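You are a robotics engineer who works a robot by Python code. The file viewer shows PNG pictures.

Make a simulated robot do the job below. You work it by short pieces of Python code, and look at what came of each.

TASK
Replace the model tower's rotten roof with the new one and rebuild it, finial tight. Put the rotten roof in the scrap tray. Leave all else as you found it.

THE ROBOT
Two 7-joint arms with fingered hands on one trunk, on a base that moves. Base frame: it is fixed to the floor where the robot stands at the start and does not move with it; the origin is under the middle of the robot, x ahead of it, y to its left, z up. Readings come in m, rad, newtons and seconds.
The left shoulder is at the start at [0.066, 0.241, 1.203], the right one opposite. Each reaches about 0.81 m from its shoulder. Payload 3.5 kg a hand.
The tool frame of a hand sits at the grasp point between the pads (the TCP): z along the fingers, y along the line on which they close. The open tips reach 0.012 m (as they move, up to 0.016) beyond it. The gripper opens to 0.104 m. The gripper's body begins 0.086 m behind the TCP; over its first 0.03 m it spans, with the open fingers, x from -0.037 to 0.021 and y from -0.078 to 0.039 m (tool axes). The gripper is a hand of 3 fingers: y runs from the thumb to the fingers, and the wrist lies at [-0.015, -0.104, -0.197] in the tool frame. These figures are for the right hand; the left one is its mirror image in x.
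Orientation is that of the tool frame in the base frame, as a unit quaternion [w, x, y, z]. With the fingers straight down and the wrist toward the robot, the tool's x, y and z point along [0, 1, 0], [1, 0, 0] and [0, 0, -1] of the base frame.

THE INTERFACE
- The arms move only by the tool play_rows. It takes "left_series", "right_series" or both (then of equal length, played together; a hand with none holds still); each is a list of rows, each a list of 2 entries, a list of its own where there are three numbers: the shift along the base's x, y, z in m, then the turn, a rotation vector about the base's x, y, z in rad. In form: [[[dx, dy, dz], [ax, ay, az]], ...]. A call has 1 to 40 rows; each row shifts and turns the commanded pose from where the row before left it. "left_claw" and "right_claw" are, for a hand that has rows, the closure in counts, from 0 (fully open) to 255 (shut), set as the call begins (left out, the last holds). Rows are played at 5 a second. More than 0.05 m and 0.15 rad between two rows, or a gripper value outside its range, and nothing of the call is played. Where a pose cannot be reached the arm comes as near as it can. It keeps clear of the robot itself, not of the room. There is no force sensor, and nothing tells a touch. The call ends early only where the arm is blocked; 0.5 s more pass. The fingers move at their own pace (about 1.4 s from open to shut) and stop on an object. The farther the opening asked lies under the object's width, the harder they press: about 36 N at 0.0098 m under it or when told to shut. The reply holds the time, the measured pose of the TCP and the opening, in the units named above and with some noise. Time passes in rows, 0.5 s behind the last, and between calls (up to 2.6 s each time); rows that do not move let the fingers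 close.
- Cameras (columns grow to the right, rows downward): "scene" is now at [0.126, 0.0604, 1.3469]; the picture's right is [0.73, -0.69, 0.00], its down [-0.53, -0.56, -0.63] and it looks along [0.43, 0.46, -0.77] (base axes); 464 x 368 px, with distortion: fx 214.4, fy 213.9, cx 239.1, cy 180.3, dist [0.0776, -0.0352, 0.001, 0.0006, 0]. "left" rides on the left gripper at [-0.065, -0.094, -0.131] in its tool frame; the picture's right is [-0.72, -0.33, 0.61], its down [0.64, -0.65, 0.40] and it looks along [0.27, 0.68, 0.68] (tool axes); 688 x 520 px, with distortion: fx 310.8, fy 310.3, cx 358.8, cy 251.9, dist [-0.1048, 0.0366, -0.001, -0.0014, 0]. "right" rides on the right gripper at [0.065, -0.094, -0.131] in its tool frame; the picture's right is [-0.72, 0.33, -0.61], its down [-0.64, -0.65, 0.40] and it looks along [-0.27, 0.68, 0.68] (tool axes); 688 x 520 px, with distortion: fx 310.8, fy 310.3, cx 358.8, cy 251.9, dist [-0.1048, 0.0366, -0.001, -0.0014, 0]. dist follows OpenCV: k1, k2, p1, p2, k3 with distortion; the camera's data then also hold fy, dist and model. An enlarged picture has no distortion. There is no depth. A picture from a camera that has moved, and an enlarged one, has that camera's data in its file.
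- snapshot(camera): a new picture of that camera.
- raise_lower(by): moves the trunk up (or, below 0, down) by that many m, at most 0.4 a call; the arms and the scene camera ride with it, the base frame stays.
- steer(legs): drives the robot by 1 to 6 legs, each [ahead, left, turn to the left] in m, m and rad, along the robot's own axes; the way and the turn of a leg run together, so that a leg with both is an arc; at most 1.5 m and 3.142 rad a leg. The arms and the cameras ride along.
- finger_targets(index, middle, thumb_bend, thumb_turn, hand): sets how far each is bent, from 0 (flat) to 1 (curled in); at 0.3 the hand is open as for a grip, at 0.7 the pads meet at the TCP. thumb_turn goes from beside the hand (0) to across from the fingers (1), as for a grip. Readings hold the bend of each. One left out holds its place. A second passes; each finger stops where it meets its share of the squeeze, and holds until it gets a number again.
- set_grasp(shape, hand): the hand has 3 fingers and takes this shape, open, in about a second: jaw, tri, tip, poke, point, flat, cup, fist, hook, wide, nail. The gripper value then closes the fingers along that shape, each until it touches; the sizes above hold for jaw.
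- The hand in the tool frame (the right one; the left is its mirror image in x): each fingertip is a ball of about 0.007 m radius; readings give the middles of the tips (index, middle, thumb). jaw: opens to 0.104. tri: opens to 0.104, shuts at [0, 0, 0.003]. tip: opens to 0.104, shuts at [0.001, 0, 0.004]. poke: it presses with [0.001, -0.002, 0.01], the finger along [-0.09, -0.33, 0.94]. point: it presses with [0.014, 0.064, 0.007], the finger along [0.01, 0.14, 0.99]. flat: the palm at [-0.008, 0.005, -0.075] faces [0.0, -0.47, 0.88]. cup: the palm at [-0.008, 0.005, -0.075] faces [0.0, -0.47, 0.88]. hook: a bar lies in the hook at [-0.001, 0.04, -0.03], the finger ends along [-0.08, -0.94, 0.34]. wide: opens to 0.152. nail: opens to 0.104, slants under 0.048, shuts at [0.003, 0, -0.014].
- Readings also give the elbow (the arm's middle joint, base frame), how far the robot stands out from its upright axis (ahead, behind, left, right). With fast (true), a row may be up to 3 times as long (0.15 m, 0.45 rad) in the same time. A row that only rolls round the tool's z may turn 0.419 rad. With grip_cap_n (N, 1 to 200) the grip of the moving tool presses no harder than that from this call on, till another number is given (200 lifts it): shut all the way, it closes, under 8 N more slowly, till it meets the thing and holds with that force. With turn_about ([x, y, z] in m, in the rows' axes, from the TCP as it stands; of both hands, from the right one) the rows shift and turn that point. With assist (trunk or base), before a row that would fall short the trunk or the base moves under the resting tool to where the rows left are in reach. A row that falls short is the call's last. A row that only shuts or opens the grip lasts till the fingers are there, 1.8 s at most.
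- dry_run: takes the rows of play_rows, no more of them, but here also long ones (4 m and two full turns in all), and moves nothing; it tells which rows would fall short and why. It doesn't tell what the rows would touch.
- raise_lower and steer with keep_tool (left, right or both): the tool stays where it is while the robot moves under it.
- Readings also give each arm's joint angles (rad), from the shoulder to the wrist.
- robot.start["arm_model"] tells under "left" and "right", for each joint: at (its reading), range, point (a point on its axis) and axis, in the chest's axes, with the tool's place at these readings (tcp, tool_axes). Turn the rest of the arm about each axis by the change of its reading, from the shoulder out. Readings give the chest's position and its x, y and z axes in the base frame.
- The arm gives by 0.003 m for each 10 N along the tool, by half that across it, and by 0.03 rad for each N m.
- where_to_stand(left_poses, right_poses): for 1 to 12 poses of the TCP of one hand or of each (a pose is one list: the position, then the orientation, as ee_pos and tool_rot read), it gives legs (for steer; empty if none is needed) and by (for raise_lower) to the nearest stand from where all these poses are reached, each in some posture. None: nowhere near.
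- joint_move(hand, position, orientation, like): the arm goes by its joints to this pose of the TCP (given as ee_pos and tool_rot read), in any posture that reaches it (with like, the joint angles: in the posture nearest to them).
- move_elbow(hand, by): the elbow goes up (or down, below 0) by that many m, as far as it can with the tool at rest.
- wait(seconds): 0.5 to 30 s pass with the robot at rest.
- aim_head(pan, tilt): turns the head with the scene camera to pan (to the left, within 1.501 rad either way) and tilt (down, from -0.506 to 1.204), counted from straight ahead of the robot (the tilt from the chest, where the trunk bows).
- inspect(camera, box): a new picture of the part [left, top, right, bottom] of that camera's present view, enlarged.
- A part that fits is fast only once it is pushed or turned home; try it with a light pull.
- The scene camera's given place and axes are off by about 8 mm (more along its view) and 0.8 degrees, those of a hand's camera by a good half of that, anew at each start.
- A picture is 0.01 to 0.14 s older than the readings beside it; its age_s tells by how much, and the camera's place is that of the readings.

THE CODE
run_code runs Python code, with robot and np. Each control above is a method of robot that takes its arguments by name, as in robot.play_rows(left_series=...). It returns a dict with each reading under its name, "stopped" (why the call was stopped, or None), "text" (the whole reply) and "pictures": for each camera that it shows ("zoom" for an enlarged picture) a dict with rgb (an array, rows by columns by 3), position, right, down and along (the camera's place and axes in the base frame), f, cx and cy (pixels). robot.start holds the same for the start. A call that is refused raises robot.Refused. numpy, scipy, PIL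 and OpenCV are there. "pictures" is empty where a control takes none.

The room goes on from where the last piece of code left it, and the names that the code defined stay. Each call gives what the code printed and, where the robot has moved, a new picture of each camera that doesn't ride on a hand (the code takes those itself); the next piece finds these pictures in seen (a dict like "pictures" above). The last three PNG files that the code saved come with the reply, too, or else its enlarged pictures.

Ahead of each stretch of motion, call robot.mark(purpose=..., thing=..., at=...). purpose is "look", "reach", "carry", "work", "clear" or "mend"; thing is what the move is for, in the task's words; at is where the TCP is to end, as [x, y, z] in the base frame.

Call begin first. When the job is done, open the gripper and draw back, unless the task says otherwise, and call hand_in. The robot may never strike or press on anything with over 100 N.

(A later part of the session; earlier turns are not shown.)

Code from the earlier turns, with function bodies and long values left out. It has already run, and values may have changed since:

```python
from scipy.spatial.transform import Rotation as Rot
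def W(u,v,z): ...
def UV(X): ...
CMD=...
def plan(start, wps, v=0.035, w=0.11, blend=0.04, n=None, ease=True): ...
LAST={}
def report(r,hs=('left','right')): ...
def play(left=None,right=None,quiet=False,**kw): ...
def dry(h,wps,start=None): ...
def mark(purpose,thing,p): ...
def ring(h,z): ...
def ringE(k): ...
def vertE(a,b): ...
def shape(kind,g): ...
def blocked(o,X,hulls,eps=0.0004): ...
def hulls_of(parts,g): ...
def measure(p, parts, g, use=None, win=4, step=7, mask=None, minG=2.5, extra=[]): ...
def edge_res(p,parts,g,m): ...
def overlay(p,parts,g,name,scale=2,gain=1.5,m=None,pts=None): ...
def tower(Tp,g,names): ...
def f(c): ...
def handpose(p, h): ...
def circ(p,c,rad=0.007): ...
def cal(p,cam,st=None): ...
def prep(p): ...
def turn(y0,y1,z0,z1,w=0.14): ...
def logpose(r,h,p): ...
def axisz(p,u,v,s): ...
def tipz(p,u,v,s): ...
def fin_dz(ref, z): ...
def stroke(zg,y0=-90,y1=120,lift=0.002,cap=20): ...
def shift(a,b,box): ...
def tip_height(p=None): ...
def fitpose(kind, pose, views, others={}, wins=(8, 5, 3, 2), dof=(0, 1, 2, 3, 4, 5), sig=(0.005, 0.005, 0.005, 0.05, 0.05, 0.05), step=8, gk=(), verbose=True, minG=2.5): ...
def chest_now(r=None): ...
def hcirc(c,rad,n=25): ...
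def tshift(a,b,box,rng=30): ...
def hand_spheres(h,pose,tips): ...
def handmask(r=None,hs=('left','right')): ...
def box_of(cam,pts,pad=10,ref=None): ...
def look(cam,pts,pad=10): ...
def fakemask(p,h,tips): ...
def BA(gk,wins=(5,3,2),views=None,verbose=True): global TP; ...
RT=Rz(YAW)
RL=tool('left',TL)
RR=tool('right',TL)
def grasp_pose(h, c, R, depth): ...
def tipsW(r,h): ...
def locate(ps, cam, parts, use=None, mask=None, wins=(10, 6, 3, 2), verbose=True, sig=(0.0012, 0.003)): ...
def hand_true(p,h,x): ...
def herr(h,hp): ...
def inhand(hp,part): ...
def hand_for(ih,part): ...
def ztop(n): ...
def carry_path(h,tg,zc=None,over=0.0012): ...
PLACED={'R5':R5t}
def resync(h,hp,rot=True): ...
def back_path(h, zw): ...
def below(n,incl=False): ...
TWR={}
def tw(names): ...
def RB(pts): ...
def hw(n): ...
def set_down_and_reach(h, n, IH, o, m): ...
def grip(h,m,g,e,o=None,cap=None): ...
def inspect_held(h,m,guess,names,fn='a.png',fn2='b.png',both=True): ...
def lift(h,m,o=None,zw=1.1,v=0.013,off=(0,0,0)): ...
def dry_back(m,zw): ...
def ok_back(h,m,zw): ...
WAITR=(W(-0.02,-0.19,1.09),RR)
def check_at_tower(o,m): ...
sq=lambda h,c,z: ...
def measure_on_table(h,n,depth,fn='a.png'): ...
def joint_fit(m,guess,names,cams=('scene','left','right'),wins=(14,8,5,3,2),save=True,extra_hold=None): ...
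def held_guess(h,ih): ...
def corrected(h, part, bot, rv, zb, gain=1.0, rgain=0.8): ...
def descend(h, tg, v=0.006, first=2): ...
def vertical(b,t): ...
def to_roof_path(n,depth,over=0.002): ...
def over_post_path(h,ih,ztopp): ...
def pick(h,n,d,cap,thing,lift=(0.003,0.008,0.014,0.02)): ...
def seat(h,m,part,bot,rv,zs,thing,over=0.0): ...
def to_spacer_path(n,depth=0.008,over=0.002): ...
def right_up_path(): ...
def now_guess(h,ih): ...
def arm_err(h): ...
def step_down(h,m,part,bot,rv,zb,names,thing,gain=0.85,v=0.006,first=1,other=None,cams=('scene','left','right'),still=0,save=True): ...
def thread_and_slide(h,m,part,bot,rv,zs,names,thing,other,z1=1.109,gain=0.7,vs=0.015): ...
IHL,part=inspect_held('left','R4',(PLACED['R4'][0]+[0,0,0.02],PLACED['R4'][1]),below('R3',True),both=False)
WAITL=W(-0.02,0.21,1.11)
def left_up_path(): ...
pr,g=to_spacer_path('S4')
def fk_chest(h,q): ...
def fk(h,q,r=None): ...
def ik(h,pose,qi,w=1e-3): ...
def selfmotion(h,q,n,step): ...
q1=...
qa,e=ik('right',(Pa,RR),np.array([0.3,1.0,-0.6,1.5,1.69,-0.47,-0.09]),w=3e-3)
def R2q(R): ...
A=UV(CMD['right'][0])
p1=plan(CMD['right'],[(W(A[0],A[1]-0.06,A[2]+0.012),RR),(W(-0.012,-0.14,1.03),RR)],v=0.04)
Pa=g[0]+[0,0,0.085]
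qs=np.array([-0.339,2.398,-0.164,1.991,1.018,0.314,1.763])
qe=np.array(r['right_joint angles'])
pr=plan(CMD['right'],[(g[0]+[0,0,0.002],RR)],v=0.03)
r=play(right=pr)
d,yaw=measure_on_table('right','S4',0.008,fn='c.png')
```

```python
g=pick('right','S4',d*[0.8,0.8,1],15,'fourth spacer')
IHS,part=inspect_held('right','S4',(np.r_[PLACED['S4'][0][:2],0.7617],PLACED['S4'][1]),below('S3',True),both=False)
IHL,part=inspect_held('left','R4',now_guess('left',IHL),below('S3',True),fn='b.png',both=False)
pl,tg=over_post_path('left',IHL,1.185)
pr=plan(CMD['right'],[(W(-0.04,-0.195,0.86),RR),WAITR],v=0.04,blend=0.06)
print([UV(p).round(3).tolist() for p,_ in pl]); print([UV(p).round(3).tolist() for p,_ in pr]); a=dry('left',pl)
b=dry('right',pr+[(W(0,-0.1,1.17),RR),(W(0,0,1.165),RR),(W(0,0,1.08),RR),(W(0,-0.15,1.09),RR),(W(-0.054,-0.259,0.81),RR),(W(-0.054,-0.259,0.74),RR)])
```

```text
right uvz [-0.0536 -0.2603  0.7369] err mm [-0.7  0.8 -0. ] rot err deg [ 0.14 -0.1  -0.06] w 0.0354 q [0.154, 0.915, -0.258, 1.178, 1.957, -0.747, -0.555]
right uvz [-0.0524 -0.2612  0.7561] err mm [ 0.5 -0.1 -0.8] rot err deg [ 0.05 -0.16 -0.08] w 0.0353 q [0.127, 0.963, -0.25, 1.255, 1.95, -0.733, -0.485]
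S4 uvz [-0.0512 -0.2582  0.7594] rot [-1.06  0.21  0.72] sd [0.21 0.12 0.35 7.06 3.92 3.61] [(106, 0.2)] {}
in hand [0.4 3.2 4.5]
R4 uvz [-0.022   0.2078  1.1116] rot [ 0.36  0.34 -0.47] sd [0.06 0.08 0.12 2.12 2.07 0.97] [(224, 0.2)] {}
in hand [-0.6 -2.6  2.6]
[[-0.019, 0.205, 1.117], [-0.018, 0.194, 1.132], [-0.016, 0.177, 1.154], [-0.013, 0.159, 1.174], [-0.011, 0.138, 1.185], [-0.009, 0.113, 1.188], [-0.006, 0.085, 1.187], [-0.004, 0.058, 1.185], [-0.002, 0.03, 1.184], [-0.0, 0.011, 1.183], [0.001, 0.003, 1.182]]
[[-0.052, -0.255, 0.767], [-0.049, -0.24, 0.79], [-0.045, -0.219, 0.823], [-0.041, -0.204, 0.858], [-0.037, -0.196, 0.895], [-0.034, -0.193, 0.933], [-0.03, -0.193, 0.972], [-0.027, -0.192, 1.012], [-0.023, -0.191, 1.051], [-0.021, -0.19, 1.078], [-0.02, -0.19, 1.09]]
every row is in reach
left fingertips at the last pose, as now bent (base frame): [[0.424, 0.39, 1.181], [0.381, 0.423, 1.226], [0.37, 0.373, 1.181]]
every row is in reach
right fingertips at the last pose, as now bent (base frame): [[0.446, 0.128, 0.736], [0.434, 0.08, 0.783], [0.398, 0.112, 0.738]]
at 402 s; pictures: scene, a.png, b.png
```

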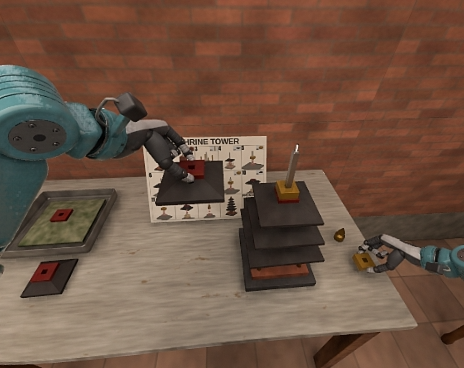

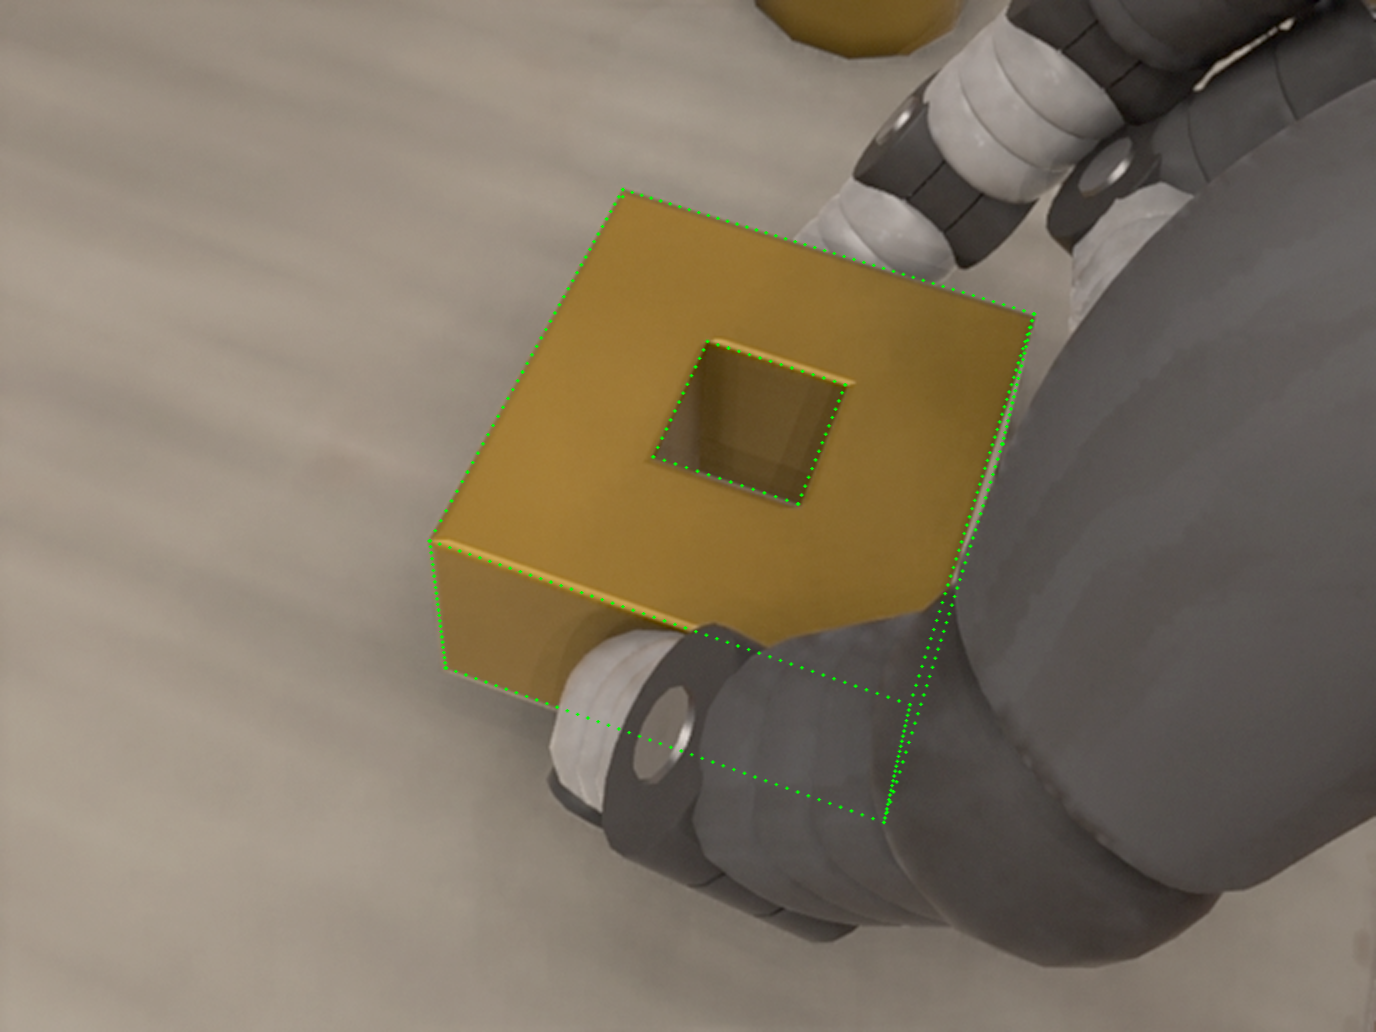

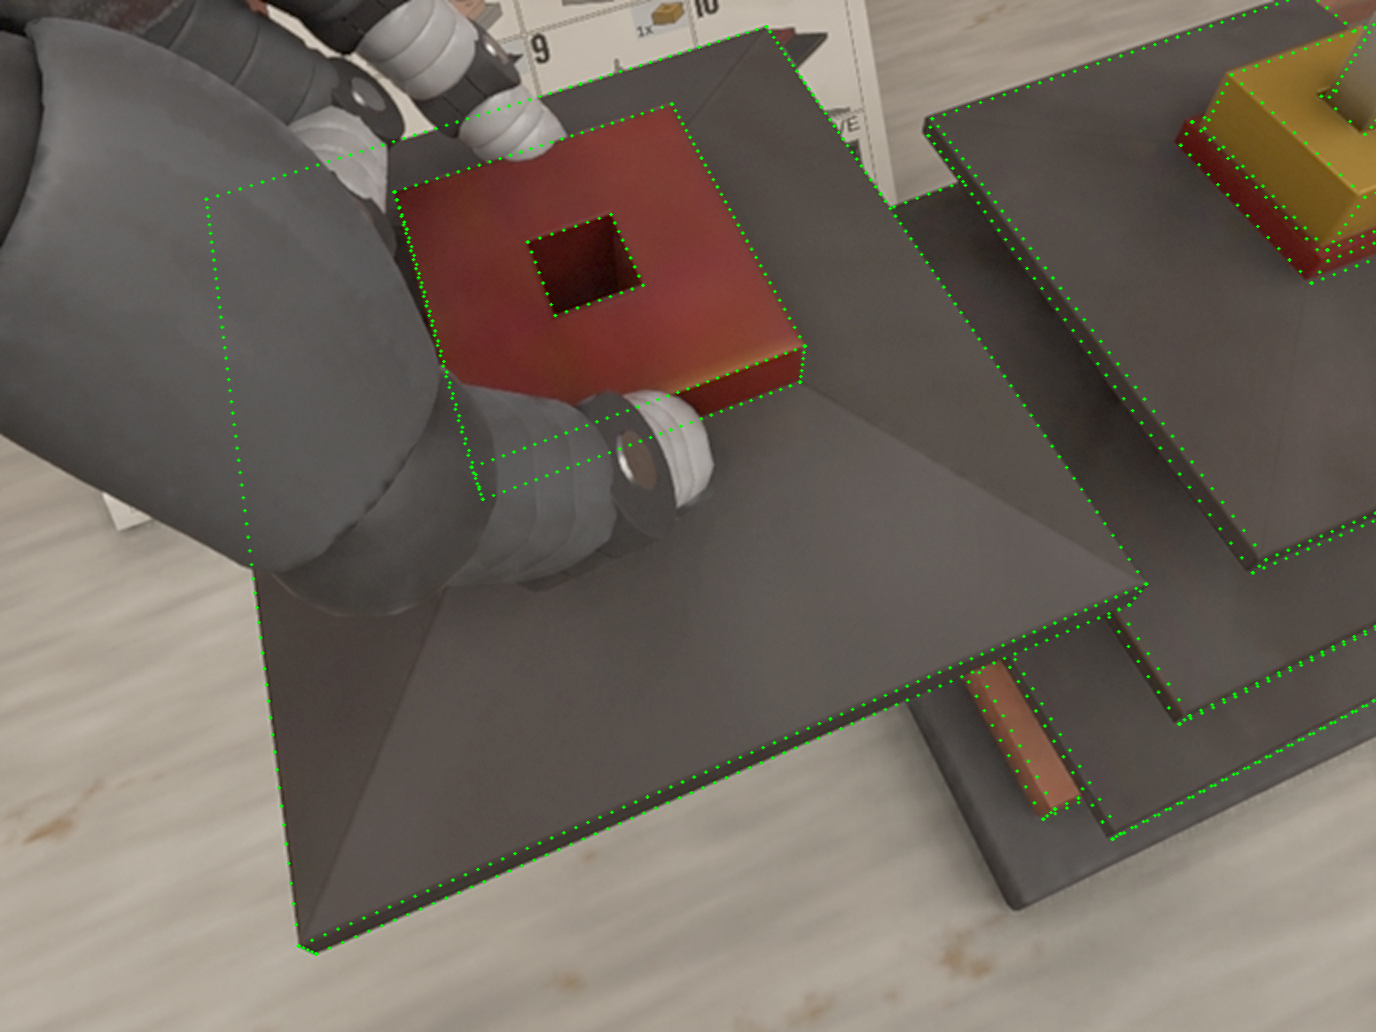

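```python
mark('carry','fourth roof',tg[0]); r=play(left=pl+[pl[-1]],right=pr)
oth={'S4':now_guess('right',IHS)}
part,bot,rv=joint_fit('R4',now_guess('left',IHL),below('S3',True),extra_hold=oth)
if np.abs(bot[:2]).max()<0.004 and np.abs(np.degrees(rv)).max()<3:
    part,bot,rv=step_down('left','R4',part,bot,rv,1.127,below('S3',True),'fourth roof',gain=0.75,other=oth)
```

```text
left uvz [0.     0.0015 1.1844] err mm [-0.6 -1.1  2. ] rot err deg [-0.06  0.05 -0.03] w 0.0412 q [1.599, -0.017, -1.018, 1.616, 0.822, -1.529, 1.614]
right uvz [-0.02   -0.1905  1.0923] err mm [-0.  -0.5  2.3] rot err deg [ 0.05 -0.16 -0.08] w 0.0353 q [0.56, 1.41, -0.183, 1.887, 1.765, -1.033, 0.534]
R4 top [-0.0005 -0.0011  1.1842] hole bottom [-0.0006 -0.0013  1.1442] rot [-0.18  0.24 -0.12] sd [0.09 0.08 0.09 0.91 0.83 0.88]
  fit [('scene', 266, 0.27), ('scene', 433, 0.31), ('left', 288, 0.39), ('left', 312, 0.43), ('right', 231, 0.21), ('right', 584, 0.33)] {'scene': [-0.0, 0.3, 0.3], 'left': [1.9, 0.9, 0.5], 'right': [0.2, 0.9, 0.2]}
left uvz [0.0022 0.0026 1.1649] err mm [ 1.2 -0.9 -0.3] rot err deg [-0.2   0.24 -0.13] w 0.0412 q [1.559, -0.002, -1.038, 1.642, 0.794, -1.511, 1.623]
R4 top [ 0.0002 -0.0003  1.1665] hole bottom [-0.     -0.0004  1.1265] rot [-0.19  0.32 -0.01] sd [0.08 0.08 0.08 0.83 0.71 0.77]
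  fit [('scene', 284, 0.25), ('scene', 483, 0.29), ('left', 290, 0.25), ('left', 319, 0.35), ('right', 323, 0.19), ('right', 609, 0.33)] {'scene': [-0.0, 0.3, 0.3], 'left': [1.6, 0.6, 1.7], 'right': [0.1, 0.9, 0.2]}
at 406 s; pictures: scene, a.png, b.png, c.png
```

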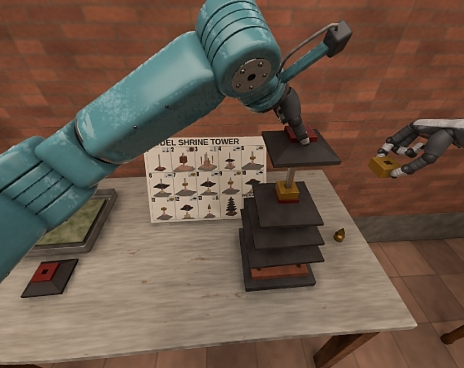

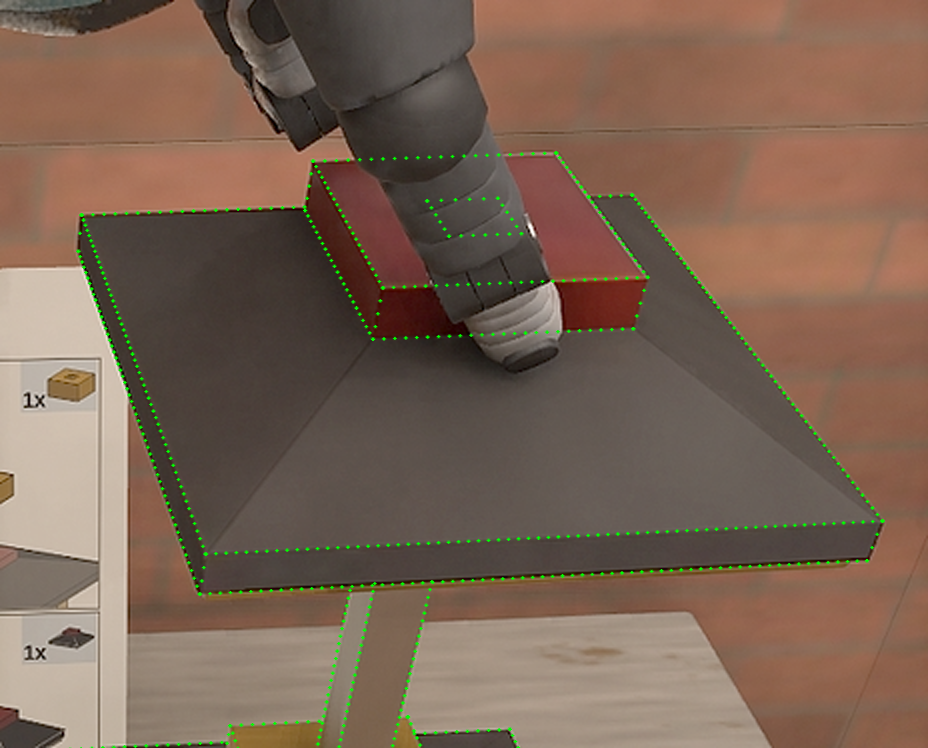

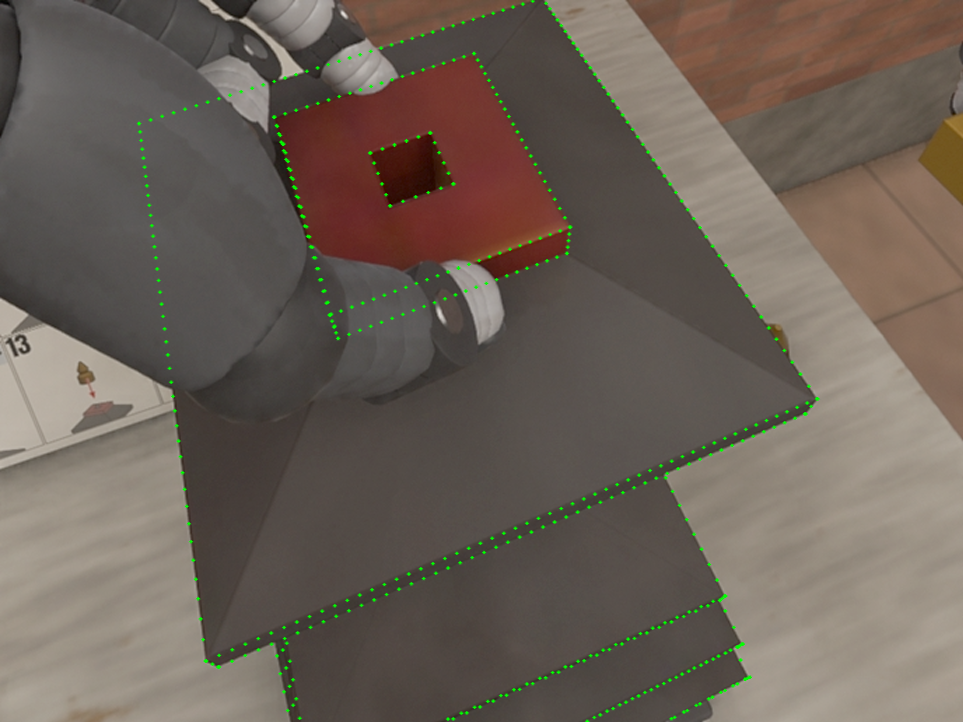

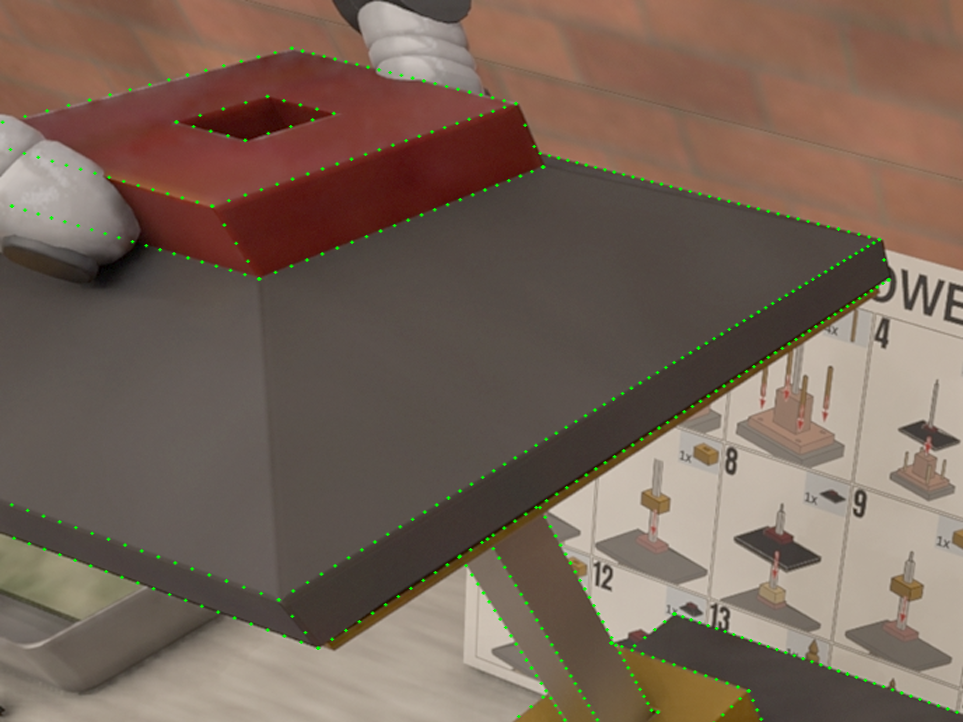

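```python
part,bot,rv=thread_and_slide('left','R4',part,bot,rv,1.0261,below('S3',True),'fourth roof',oth,z1=1.108,gain=0.85,vs=0.014)
if abs(bot[2]-1.0306)<0.003:
    r=seat('left','R4',part,bot,rv,1.0261,'fourth roof',0.0)
    part,bot,rv=joint_fit('R4',(W(0,0,1.0661),RT),below('S3',True),extra_hold=oth,wins=(8,5,3,2))
    print('expected top',ztop('R4')); TWR['R4']=part
```

```text
left uvz [0.0006 0.0026 1.148 ] err mm [-0.2 -1.1  1.4] rot err deg [ 0.01 -0.01 -0.18] w 0.0412 q [1.548, 0.012, -1.079, 1.665, 0.777, -1.487, 1.646]
R4 top [-0.0001 -0.0009  1.1495] hole bottom [-0.     -0.0008  1.1095] rot [ 0.27 -0.19  0.07] sd [0.08 0.07 0.08 0.87 0.76 0.73]
  fit [('scene', 325, 0.27), ('scene', 483, 0.31), ('left', 304, 0.21), ('left', 318, 0.25), ('right', 377, 0.26), ('right', 622, 0.29)] {'scene': [0.0, 0.4, 0.2], 'left': [1.1, 1.0, 0.5], 'right': [0.1, 0.8, 0.3]}
left uvz [0.0019 0.0042 1.0675] err mm [ 1.  -0.  -0.2] rot err deg [-0.21 -0.17 -0.1 ] w 0.0412 q [1.386, 0.07, -1.19, 1.724, 0.637, -1.368, 1.689]
R4 top [0.0003 0.0005 1.0692] hole bottom [0.0005 0.0004 1.0292] rot [-0.07 -0.19  0.04] sd [0.05 0.04 0.09 0.96 0.91 0.62]
  fit [('scene', 318, 0.25), ('scene', 406, 0.3), ('left', 341, 0.14), ('left', 348, 0.14), ('right', 392, 0.38), ('right', 594, 0.32)] {'scene': [-0.2, 0.4, 0.2], 'left': [0.3, 0.8, 0.5], 'right': [0.2, 1.1, 0.5]}
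left uvz [0.0011 0.0023 1.0661] err mm [ 0.3 -1.7  1.5] rot err deg [-0.23 -0.29 -0.17] w 0.0412 q [1.382, 0.066, -1.194, 1.721, 0.632, -1.367, 1.691]
R4 top [-0.0001 -0.0007  1.0661] hole bottom [-0.     -0.0008  1.0261] rot [-0.09 -0.02 -0.06] sd [0.05 0.05 0.09 0.96 0.85 0.64]
  fit [('scene', 302, 0.23), ('scene', 407, 0.3), ('left', 357, 0.19), ('left', 357, 0.19), ('right', 419, 0.38), ('right', 617, 0.31)] {'scene': [-0.1, 0.4, 0.1], 'left': [1.5, 2.2, 1.1], 'right': [0.1, 1.0, 0.4]}
expected top 1.066276487432713
at 412 s; pictures: scene, a.png, b.png, c.png
```

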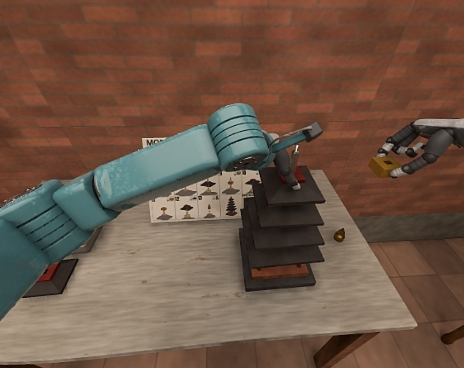

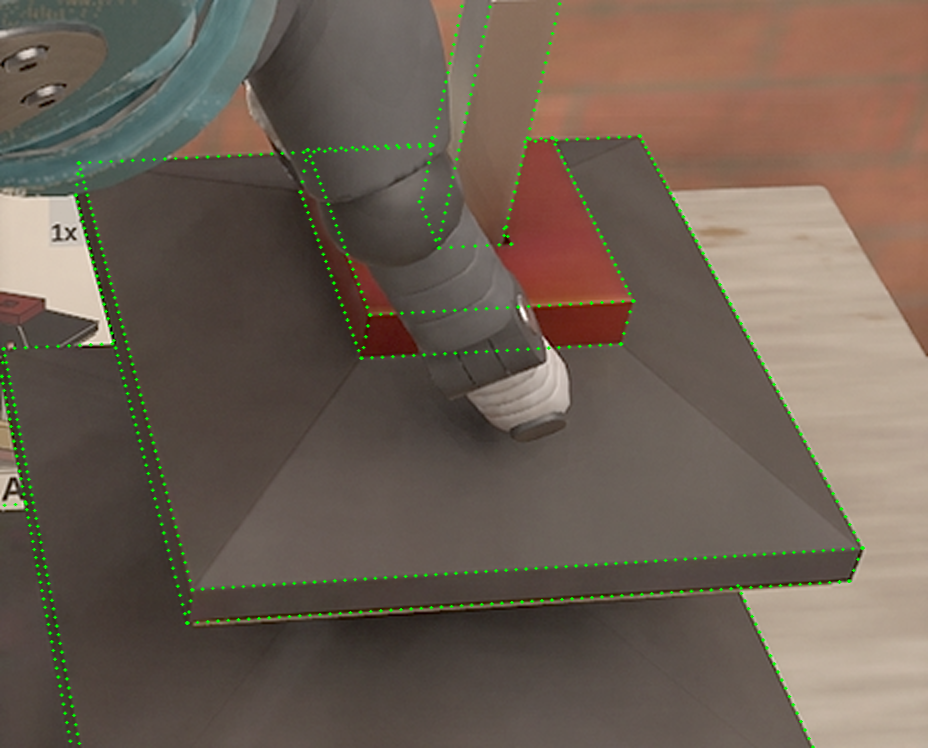

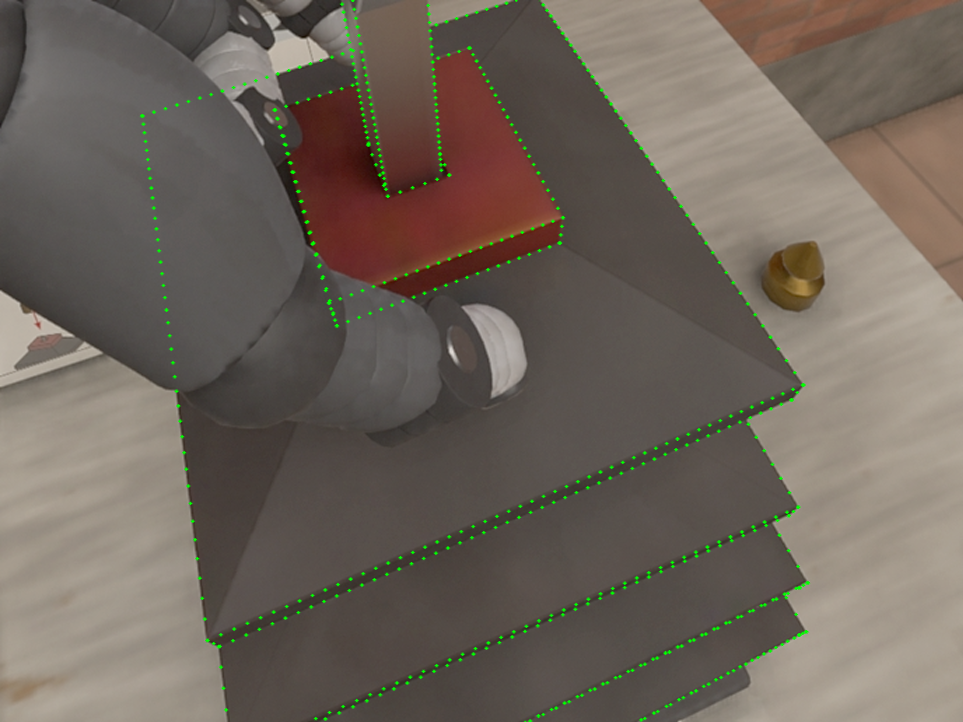

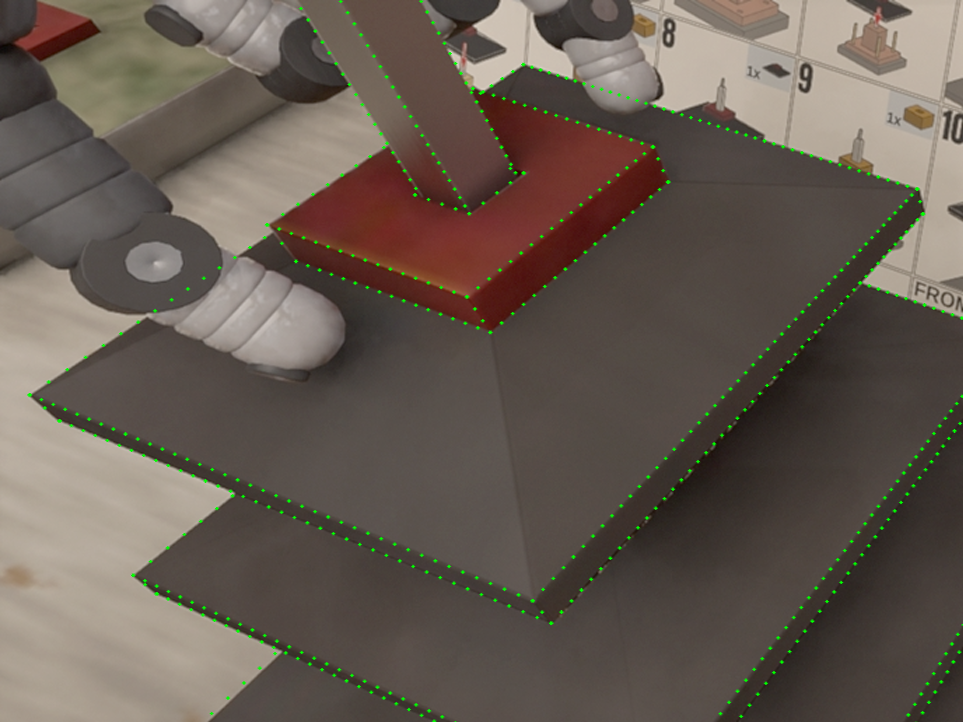

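```python
IHS,_p=inspect_held('right','S4',now_guess('right',IHS),below('R4',True),fn='c.png',both=False)
pl,g=to_roof_path('R5',0.005)
pr,tg=over_post_path('right',IHS,1.168)
print([UV(p).round(3).tolist() for p,_ in pl]); print([UV(p).round(3).tolist() for p,_ in pr])
a=dry('left',pl); b=dry('right',pr)
c=dry('left',pl+[(g[0]+[0,0,0.08],RL),(W(-0.01,0.34,0.93),RL),(WAITL,RL),(W(-0.01,0.15,1.19),RL),(W(0,0,1.19),RL),(W(0,0,ztop('R5')),RL)])
if all(x['text'].startswith('every') for x in (a,b,c)):
    mark('reach','top roof (while the fourth spacer goes over the post)',pl[-1][0])
    r=play(left=pl,right=[CMD['right']]*7+pr)
    d,yaw=measure_on_table('left','R5',0.005)
```

```text
S4 uvz [-0.0199 -0.1873  1.0982] rot [-1.08  0.96  0.26] sd [0.17 0.09 0.28 6.9  3.45 3.41] [(117, 0.21)] {}
in hand [-0.3  2.9  5.6]
[[0.0, 0.015, 1.069], [-0.001, 0.04, 1.078], [-0.002, 0.076, 1.082], [-0.002, 0.111, 1.072], [-0.002, 0.145, 1.055], [-0.002, 0.18, 1.038], [-0.003, 0.214, 1.022], [-0.003, 0.249, 1.005], [-0.003, 0.283, 0.988], [-0.003, 0.318, 0.972], [-0.003, 0.353, 0.956], [-0.003, 0.388, 0.939], [-0.003, 0.423, 0.923], [-0.004, 0.457, 0.907], [-0.004, 0.492, 0.891], [-0.004, 0.527, 0.875], [-0.004, 0.562, 0.859], [-0.004, 0.597, 0.843], [-0.004, 0.631, 0.826], [-0.004, 0.648, 0.799], [-0.004, 0.648, 0.772], [-0.004, 0.648, 0.761]]
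[[-0.019, -0.184, 1.095], [-0.018, -0.17, 1.108], [-0.016, -0.149, 1.126], [-0.015, -0.129, 1.145], [-0.012, -0.107, 1.159], [-0.01, -0.083, 1.166], [-0.006, -0.057, 1.167], [-0.003, -0.03, 1.165], [-0.001, -0.011, 1.163], [0.0, -0.003, 1.162]]
every row is in reach
left fingertips at the last pose, as now bent (base frame): [[0.236, 1.009, 0.758], [0.183, 1.031, 0.796], [0.159, 0.985, 0.759]]
every row is in reach
right fingertips at the last pose, as now bent (base frame): [[0.421, 0.388, 1.159], [0.408, 0.34, 1.204], [0.372, 0.373, 1.159]]
every row is in reach
left fingertips at the last pose, as now bent (base frame): [[0.436, 0.392, 1.126], [0.383, 0.414, 1.163], [0.359, 0.368, 1.127]]
left uvz [-0.0032  0.6471  0.7618] err mm [ 1.3 -1.4  1.2] rot err deg [-0.04 -0.23  0.04] w 0.0671 q [0.742, 0.895, -0.757, 0.503, 2.306, -1.011, -0.883]
right uvz [ 0.001  -0.005   1.1628] err mm [ 0.6 -2.2  0.4] rot err deg [-0.09 -0.14  0.1 ] w 0.034 q [1.23, 0.86, -0.562, 2.068, 1.272, -1.431, 1.18]
R5 uvz [-0.0051  0.6468  0.7606] rot [0.1  0.19 0.58] sd [0.08 0.08 0.14 2.27 2.16 1.29] [(224, 0.26)] {}
shift needed [-0.69  1.45 -2.13] yaw 0.58
at 417 s; pictures: scene, c.png, a.png
```

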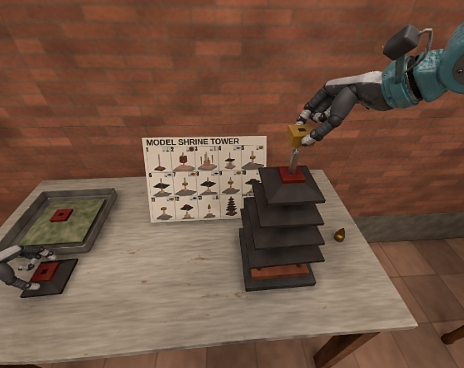

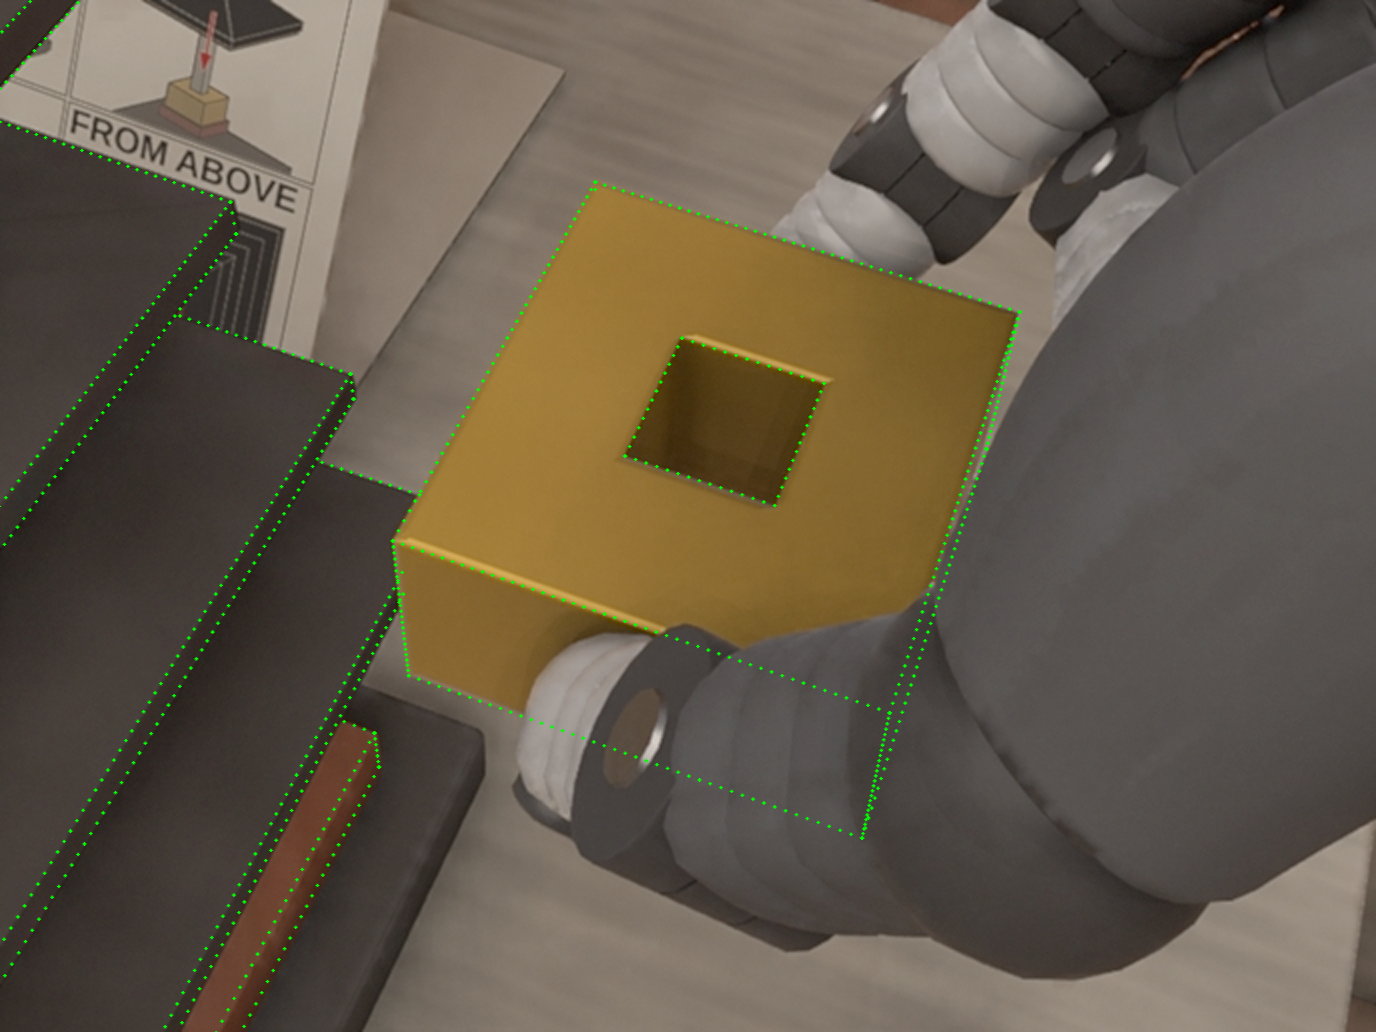

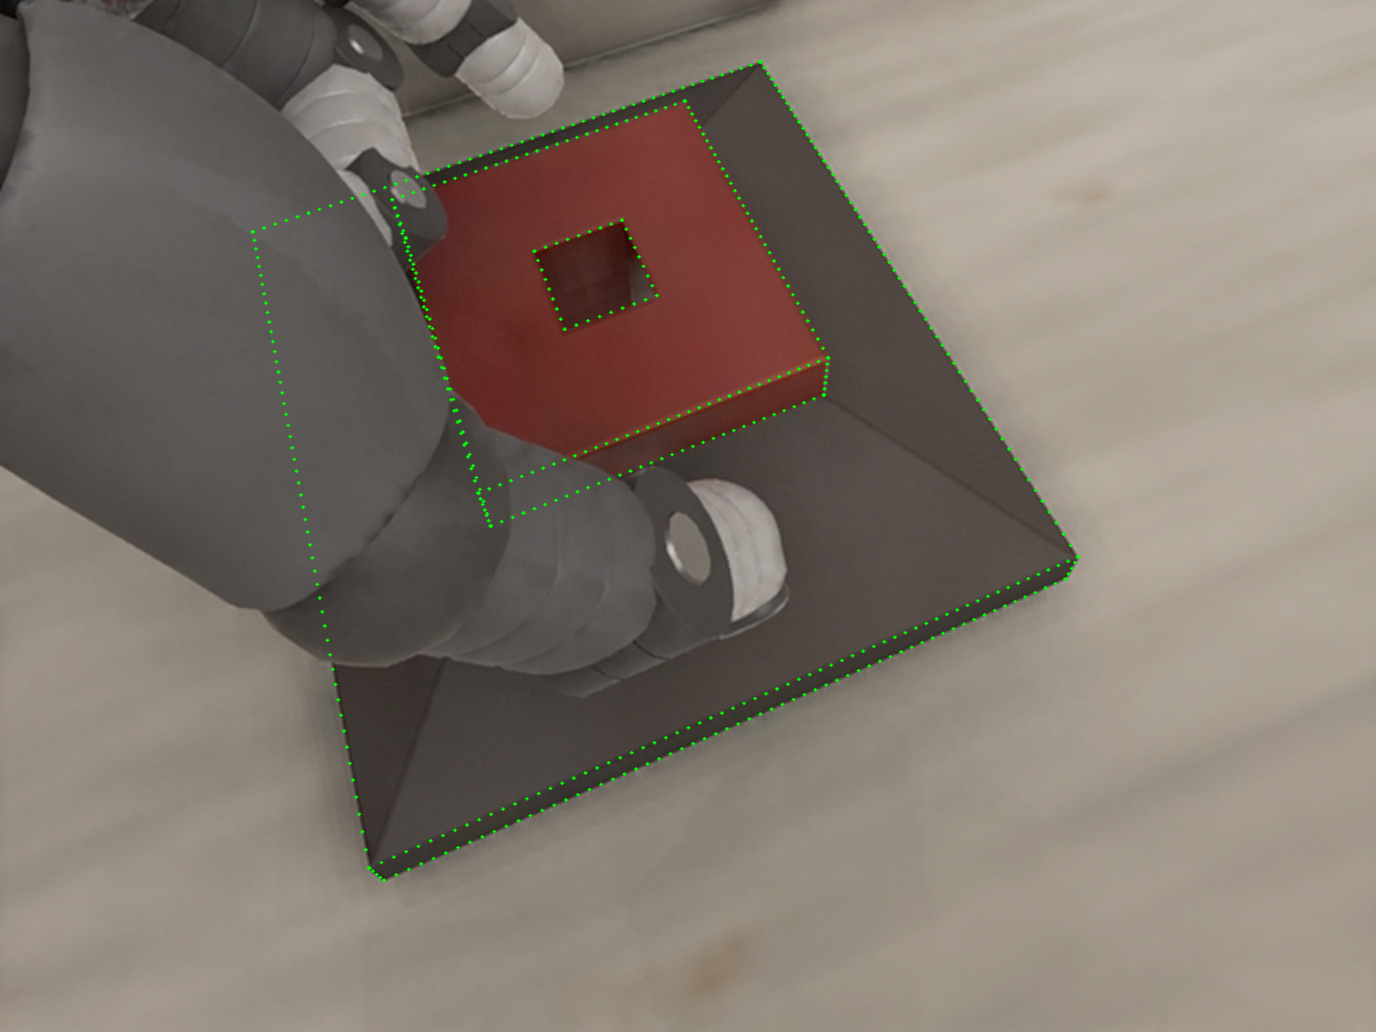

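```python
g=pick('left','R5',d,17,'top roof')
IHL,part=inspect_held('left','R5',(PLACED['R5'][0]+[0,0,0.02],PLACED['R5'][1]),below('R4',True),both=False)
WAITL=W(-0.02,0.20,1.12)
pl=left_up_path(); print([UV(p).round(3).tolist() for p,_ in pl])
rr=dry('left',pl+[(W(-0.01,0.15,1.19),RL),(W(0,0,1.19),RL),(W(0,0,ztop('R5')),RL)])
if rr['text'].startswith('every') and abs(part[0][2]-0.78)<0.004:
    mark('carry','top roof',WAITL)
    r=play(left=pl); report(r,['right'])
    oth={'R5':now_guess('left',IHL)}
    part,bot,rv=joint_fit('S4',now_guess('right',IHS),below('R4',True),extra_hold=oth)
```

```text
left uvz [-0.003   0.6505  0.7594] err mm [2.1 0.6 0.9] rot err deg [0.11 0.05 0.19] w 0.0421 q [0.759, 0.88, -0.757, 0.461, 2.3, -1.026, -0.902]
left uvz [-0.006   0.6495  0.7797] err mm [-0.8 -0.5  1.2] rot err deg [0.11 0.05 0.19] w 0.0407 q [0.688, 0.979, -0.747, 0.667, 2.306, -0.963, -0.796]
R5 uvz [-0.0071  0.6479  0.7811] rot [ 0.41 -0.79 -0.08] sd [0.08 0.06 0.14 1.99 2.21 1.25] [(224, 0.25)] {}
in hand [-1.4 -2.1  2. ]
[[-0.005, 0.65, 0.788], [-0.005, 0.65, 0.811], [-0.005, 0.64, 0.836], [-0.006, 0.614, 0.849], [-0.006, 0.582, 0.858], [-0.007, 0.551, 0.868], [-0.007, 0.52, 0.877], [-0.008, 0.489, 0.886], [-0.008, 0.457, 0.895], [-0.009, 0.426, 0.905], [-0.009, 0.395, 0.915], [-0.01, 0.367, 0.928], [-0.011, 0.341, 0.945], [-0.012, 0.318, 0.965], [-0.013, 0.297, 0.989], [-0.014, 0.277, 1.015], [-0.016, 0.258, 1.041], [-0.017, 0.239, 1.068], [-0.019, 0.219, 1.094], [-0.02, 0.206, 1.112], [-0.02, 0.2, 1.12]]
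every row is in reach
left fingertips at the last pose, as now bent (base frame): [[0.423, 0.388, 1.126], [0.382, 0.421, 1.172], [0.37, 0.372, 1.126]]
left uvz [-0.0187  0.2011  1.1208] err mm [1.3 1.1 0.8] rot err deg [-0.16 -0.01  0.14] w 0.0408 q [1.403, 0.682, -0.965, 2.157, 1.044, -1.377, 1.541]
right uvz [ 0.0011 -0.0049  1.1626] err mm [ 0.7 -2.2  0.2] rot err deg [-0.   -0.08  0.12] w 0.034 q [1.229, 0.86, -0.562, 2.068, 1.272, -1.431, 1.178]
S4 top [ 0.0002 -0.0023  1.1666] hole bottom [ 0.0005 -0.0023  1.1449] rot [ 0.09 -0.94  0.69] sd [0.08 0.07 0.08 1.92 1.8  1.86]
  fit [('scene', 175, 0.48), ('scene', 420, 0.27), ('left', 184, 0.46), ('left', 474, 0.33), ('right', 156, 0.25), ('right', 388, 0.37)] {'scene': [-0.1, 0.3, 0.3], 'left': [0.8, 0.6, 0.3], 'right': [0.8, 1.3, -0.5]}
at 425 s; pictures: scene, a.png, b.png, c.png
```

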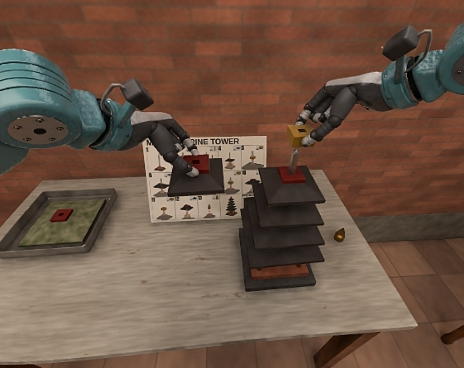

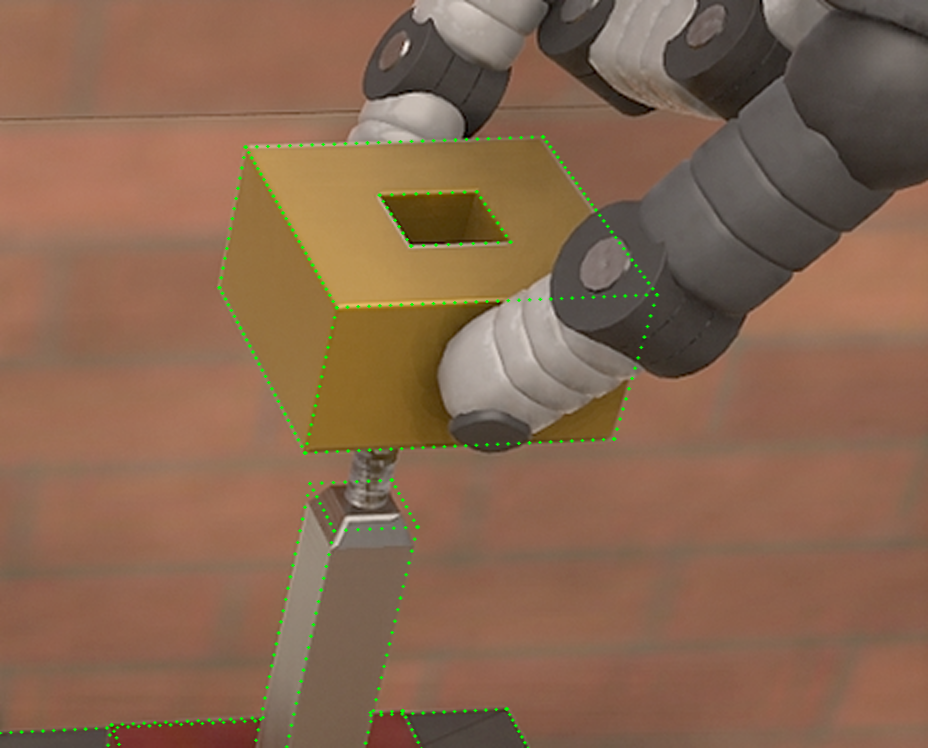

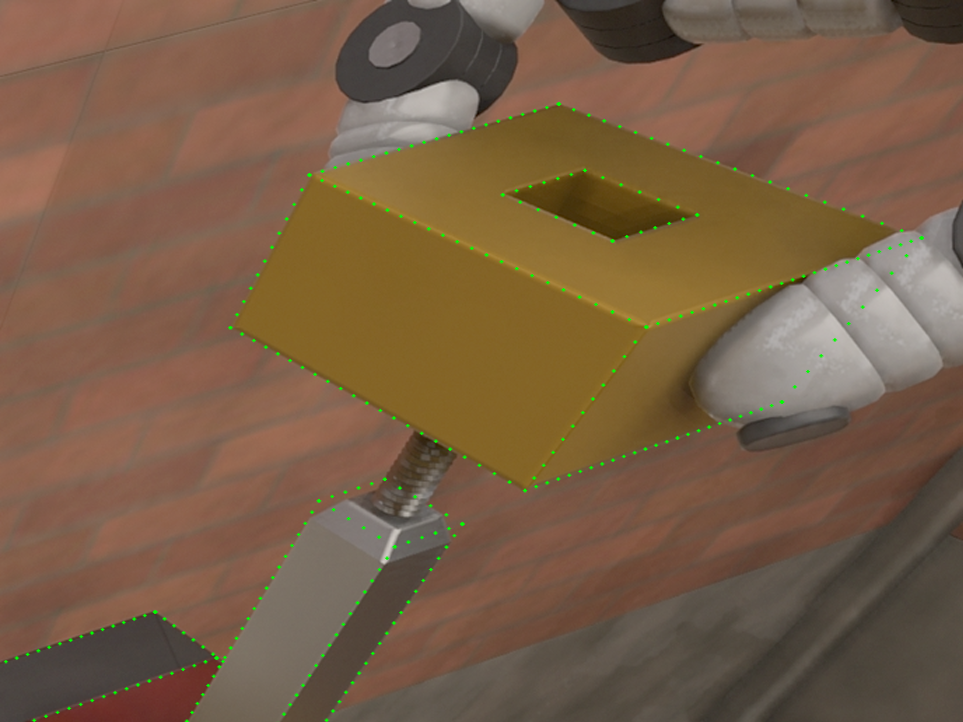

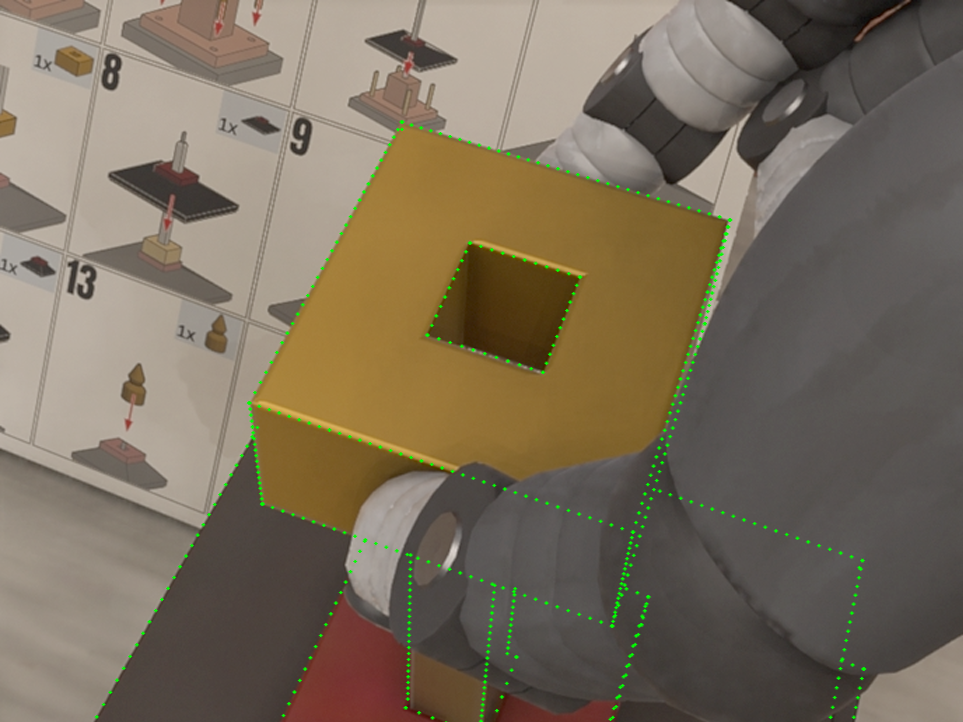

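```python
part,bot,rv=step_down('right','S4',part,bot,rv,1.127,below('R4',True),'fourth spacer',gain=0.55,other=oth)
if np.abs(bot[:2]).max()<0.002 and abs(bot[2]-1.127)<0.002:
    part,bot,rv=thread_and_slide('right','S4',part,bot,rv,1.0661,below('R4',True),'fourth spacer',oth,vs=0.012)
    if abs(bot[2]-1.0706)<0.003:
        r=seat('right','S4',part,bot,rv,1.0661,'fourth spacer',0.0003)
        part,bot,rv=joint_fit('S4',(W(0,0,1.0878),RT),below('R4',True),extra_hold=oth,wins=(8,5,3,2)); TWR['S4']=part
```

```text
right uvz [ 0.0001 -0.0018  1.1432] err mm [-0.2 -0.3 -1.2] rot err deg [ 0.09  0.02 -0.09] w 0.034 q [1.183, 0.869, -0.574, 2.094, 1.239, -1.407, 1.204]
S4 top [-0.0008  0.0006  1.1486] hole bottom [-0.0007  0.0008  1.1269] rot [ 0.57 -0.37  0.05] sd [0.07 0.06 0.07 1.47 1.6  1.42]
  fit [('scene', 204, 0.46), ('scene', 420, 0.25), ('left', 204, 0.39), ('left', 483, 0.32), ('right', 166, 0.29), ('right', 387, 0.4)] {'scene': [-0.1, 0.3, 0.4], 'left': [0.6, 0.3, 0.3], 'right': [0.2, 0.4, 0.4]}
right uvz [-0.0002 -0.0013  1.1268] err mm [-1.2  0.7  0.3] rot err deg [ 0.03  0.25 -0.08] w 0.034 q [1.145, 0.874, -0.585, 2.101, 1.215, -1.384, 1.196]
S4 top [0.0001 0.0003 1.1321] hole bottom [0.0001 0.0004 1.1104] rot [0.1  0.18 0.01] sd [0.06 0.05 0.06 1.54 1.67 1.49]
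  fit [('scene', 234, 0.43), ('scene', 433, 0.27), ('left', 224, 0.41), ('left', 494, 0.32), ('right', 184, 0.18), ('right', 392, 0.32)] {'scene': [-0.0, 0.4, 0.3], 'left': [0.6, 0.4, 0.3], 'right': [0.4, 1.1, 0.6]}
right uvz [ 0.0011 -0.002   1.0855] err mm [ 0.2  0.  -1.3] rot err deg [ 0.28  0.38 -0.14] w 0.034 q [1.023, 0.902, -0.597, 2.128, 1.148, -1.288, 1.176]
S4 top [ 0.0005 -0.0003  1.0905] hole bottom [ 0.0004 -0.0003  1.0688] rot [-0.01  0.28 -0.02] sd [0.04 0.03 0.05 1.93 1.79 1.42]
  fit [('scene', 271, 0.45), ('scene', 406, 0.28), ('left', 277, 0.36), ('left', 459, 0.31), ('right', 186, 0.17), ('right', 380, 0.33)] {'scene': [-0.0, 0.4, 0.4], 'left': [1.0, 0.4, 0.1], 'right': [-0.3, 1.9, 0.3]}
right uvz [ 0.0004 -0.0019  1.0824] err mm [-0.3  0.1 -1.4] rot err deg [ 0.01  0.02 -0.08] w 0.034 q [1.011, 0.908, -0.597, 2.136, 1.134, -1.276, 1.178]
S4 top [-0.0001  0.0001  1.0877] hole bottom [-0.0001  0.0001  1.066 ] rot [-0.14  0.06 -0.09] sd [0.04 0.03 0.05 1.97 1.62 1.38]
  fit [('scene', 241, 0.49), ('scene', 387, 0.28), ('left', 293, 0.39), ('left', 466, 0.3), ('right', 196, 0.16), ('right', 362, 0.32)] {'scene': [-0.0, 0.3, 0.3], 'left': [0.9, 0.2, 0.2], 'right': [-0.3, 1.5, -0.2]}
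at 432 s; pictures: scene, a.png, b.png, c.png
```

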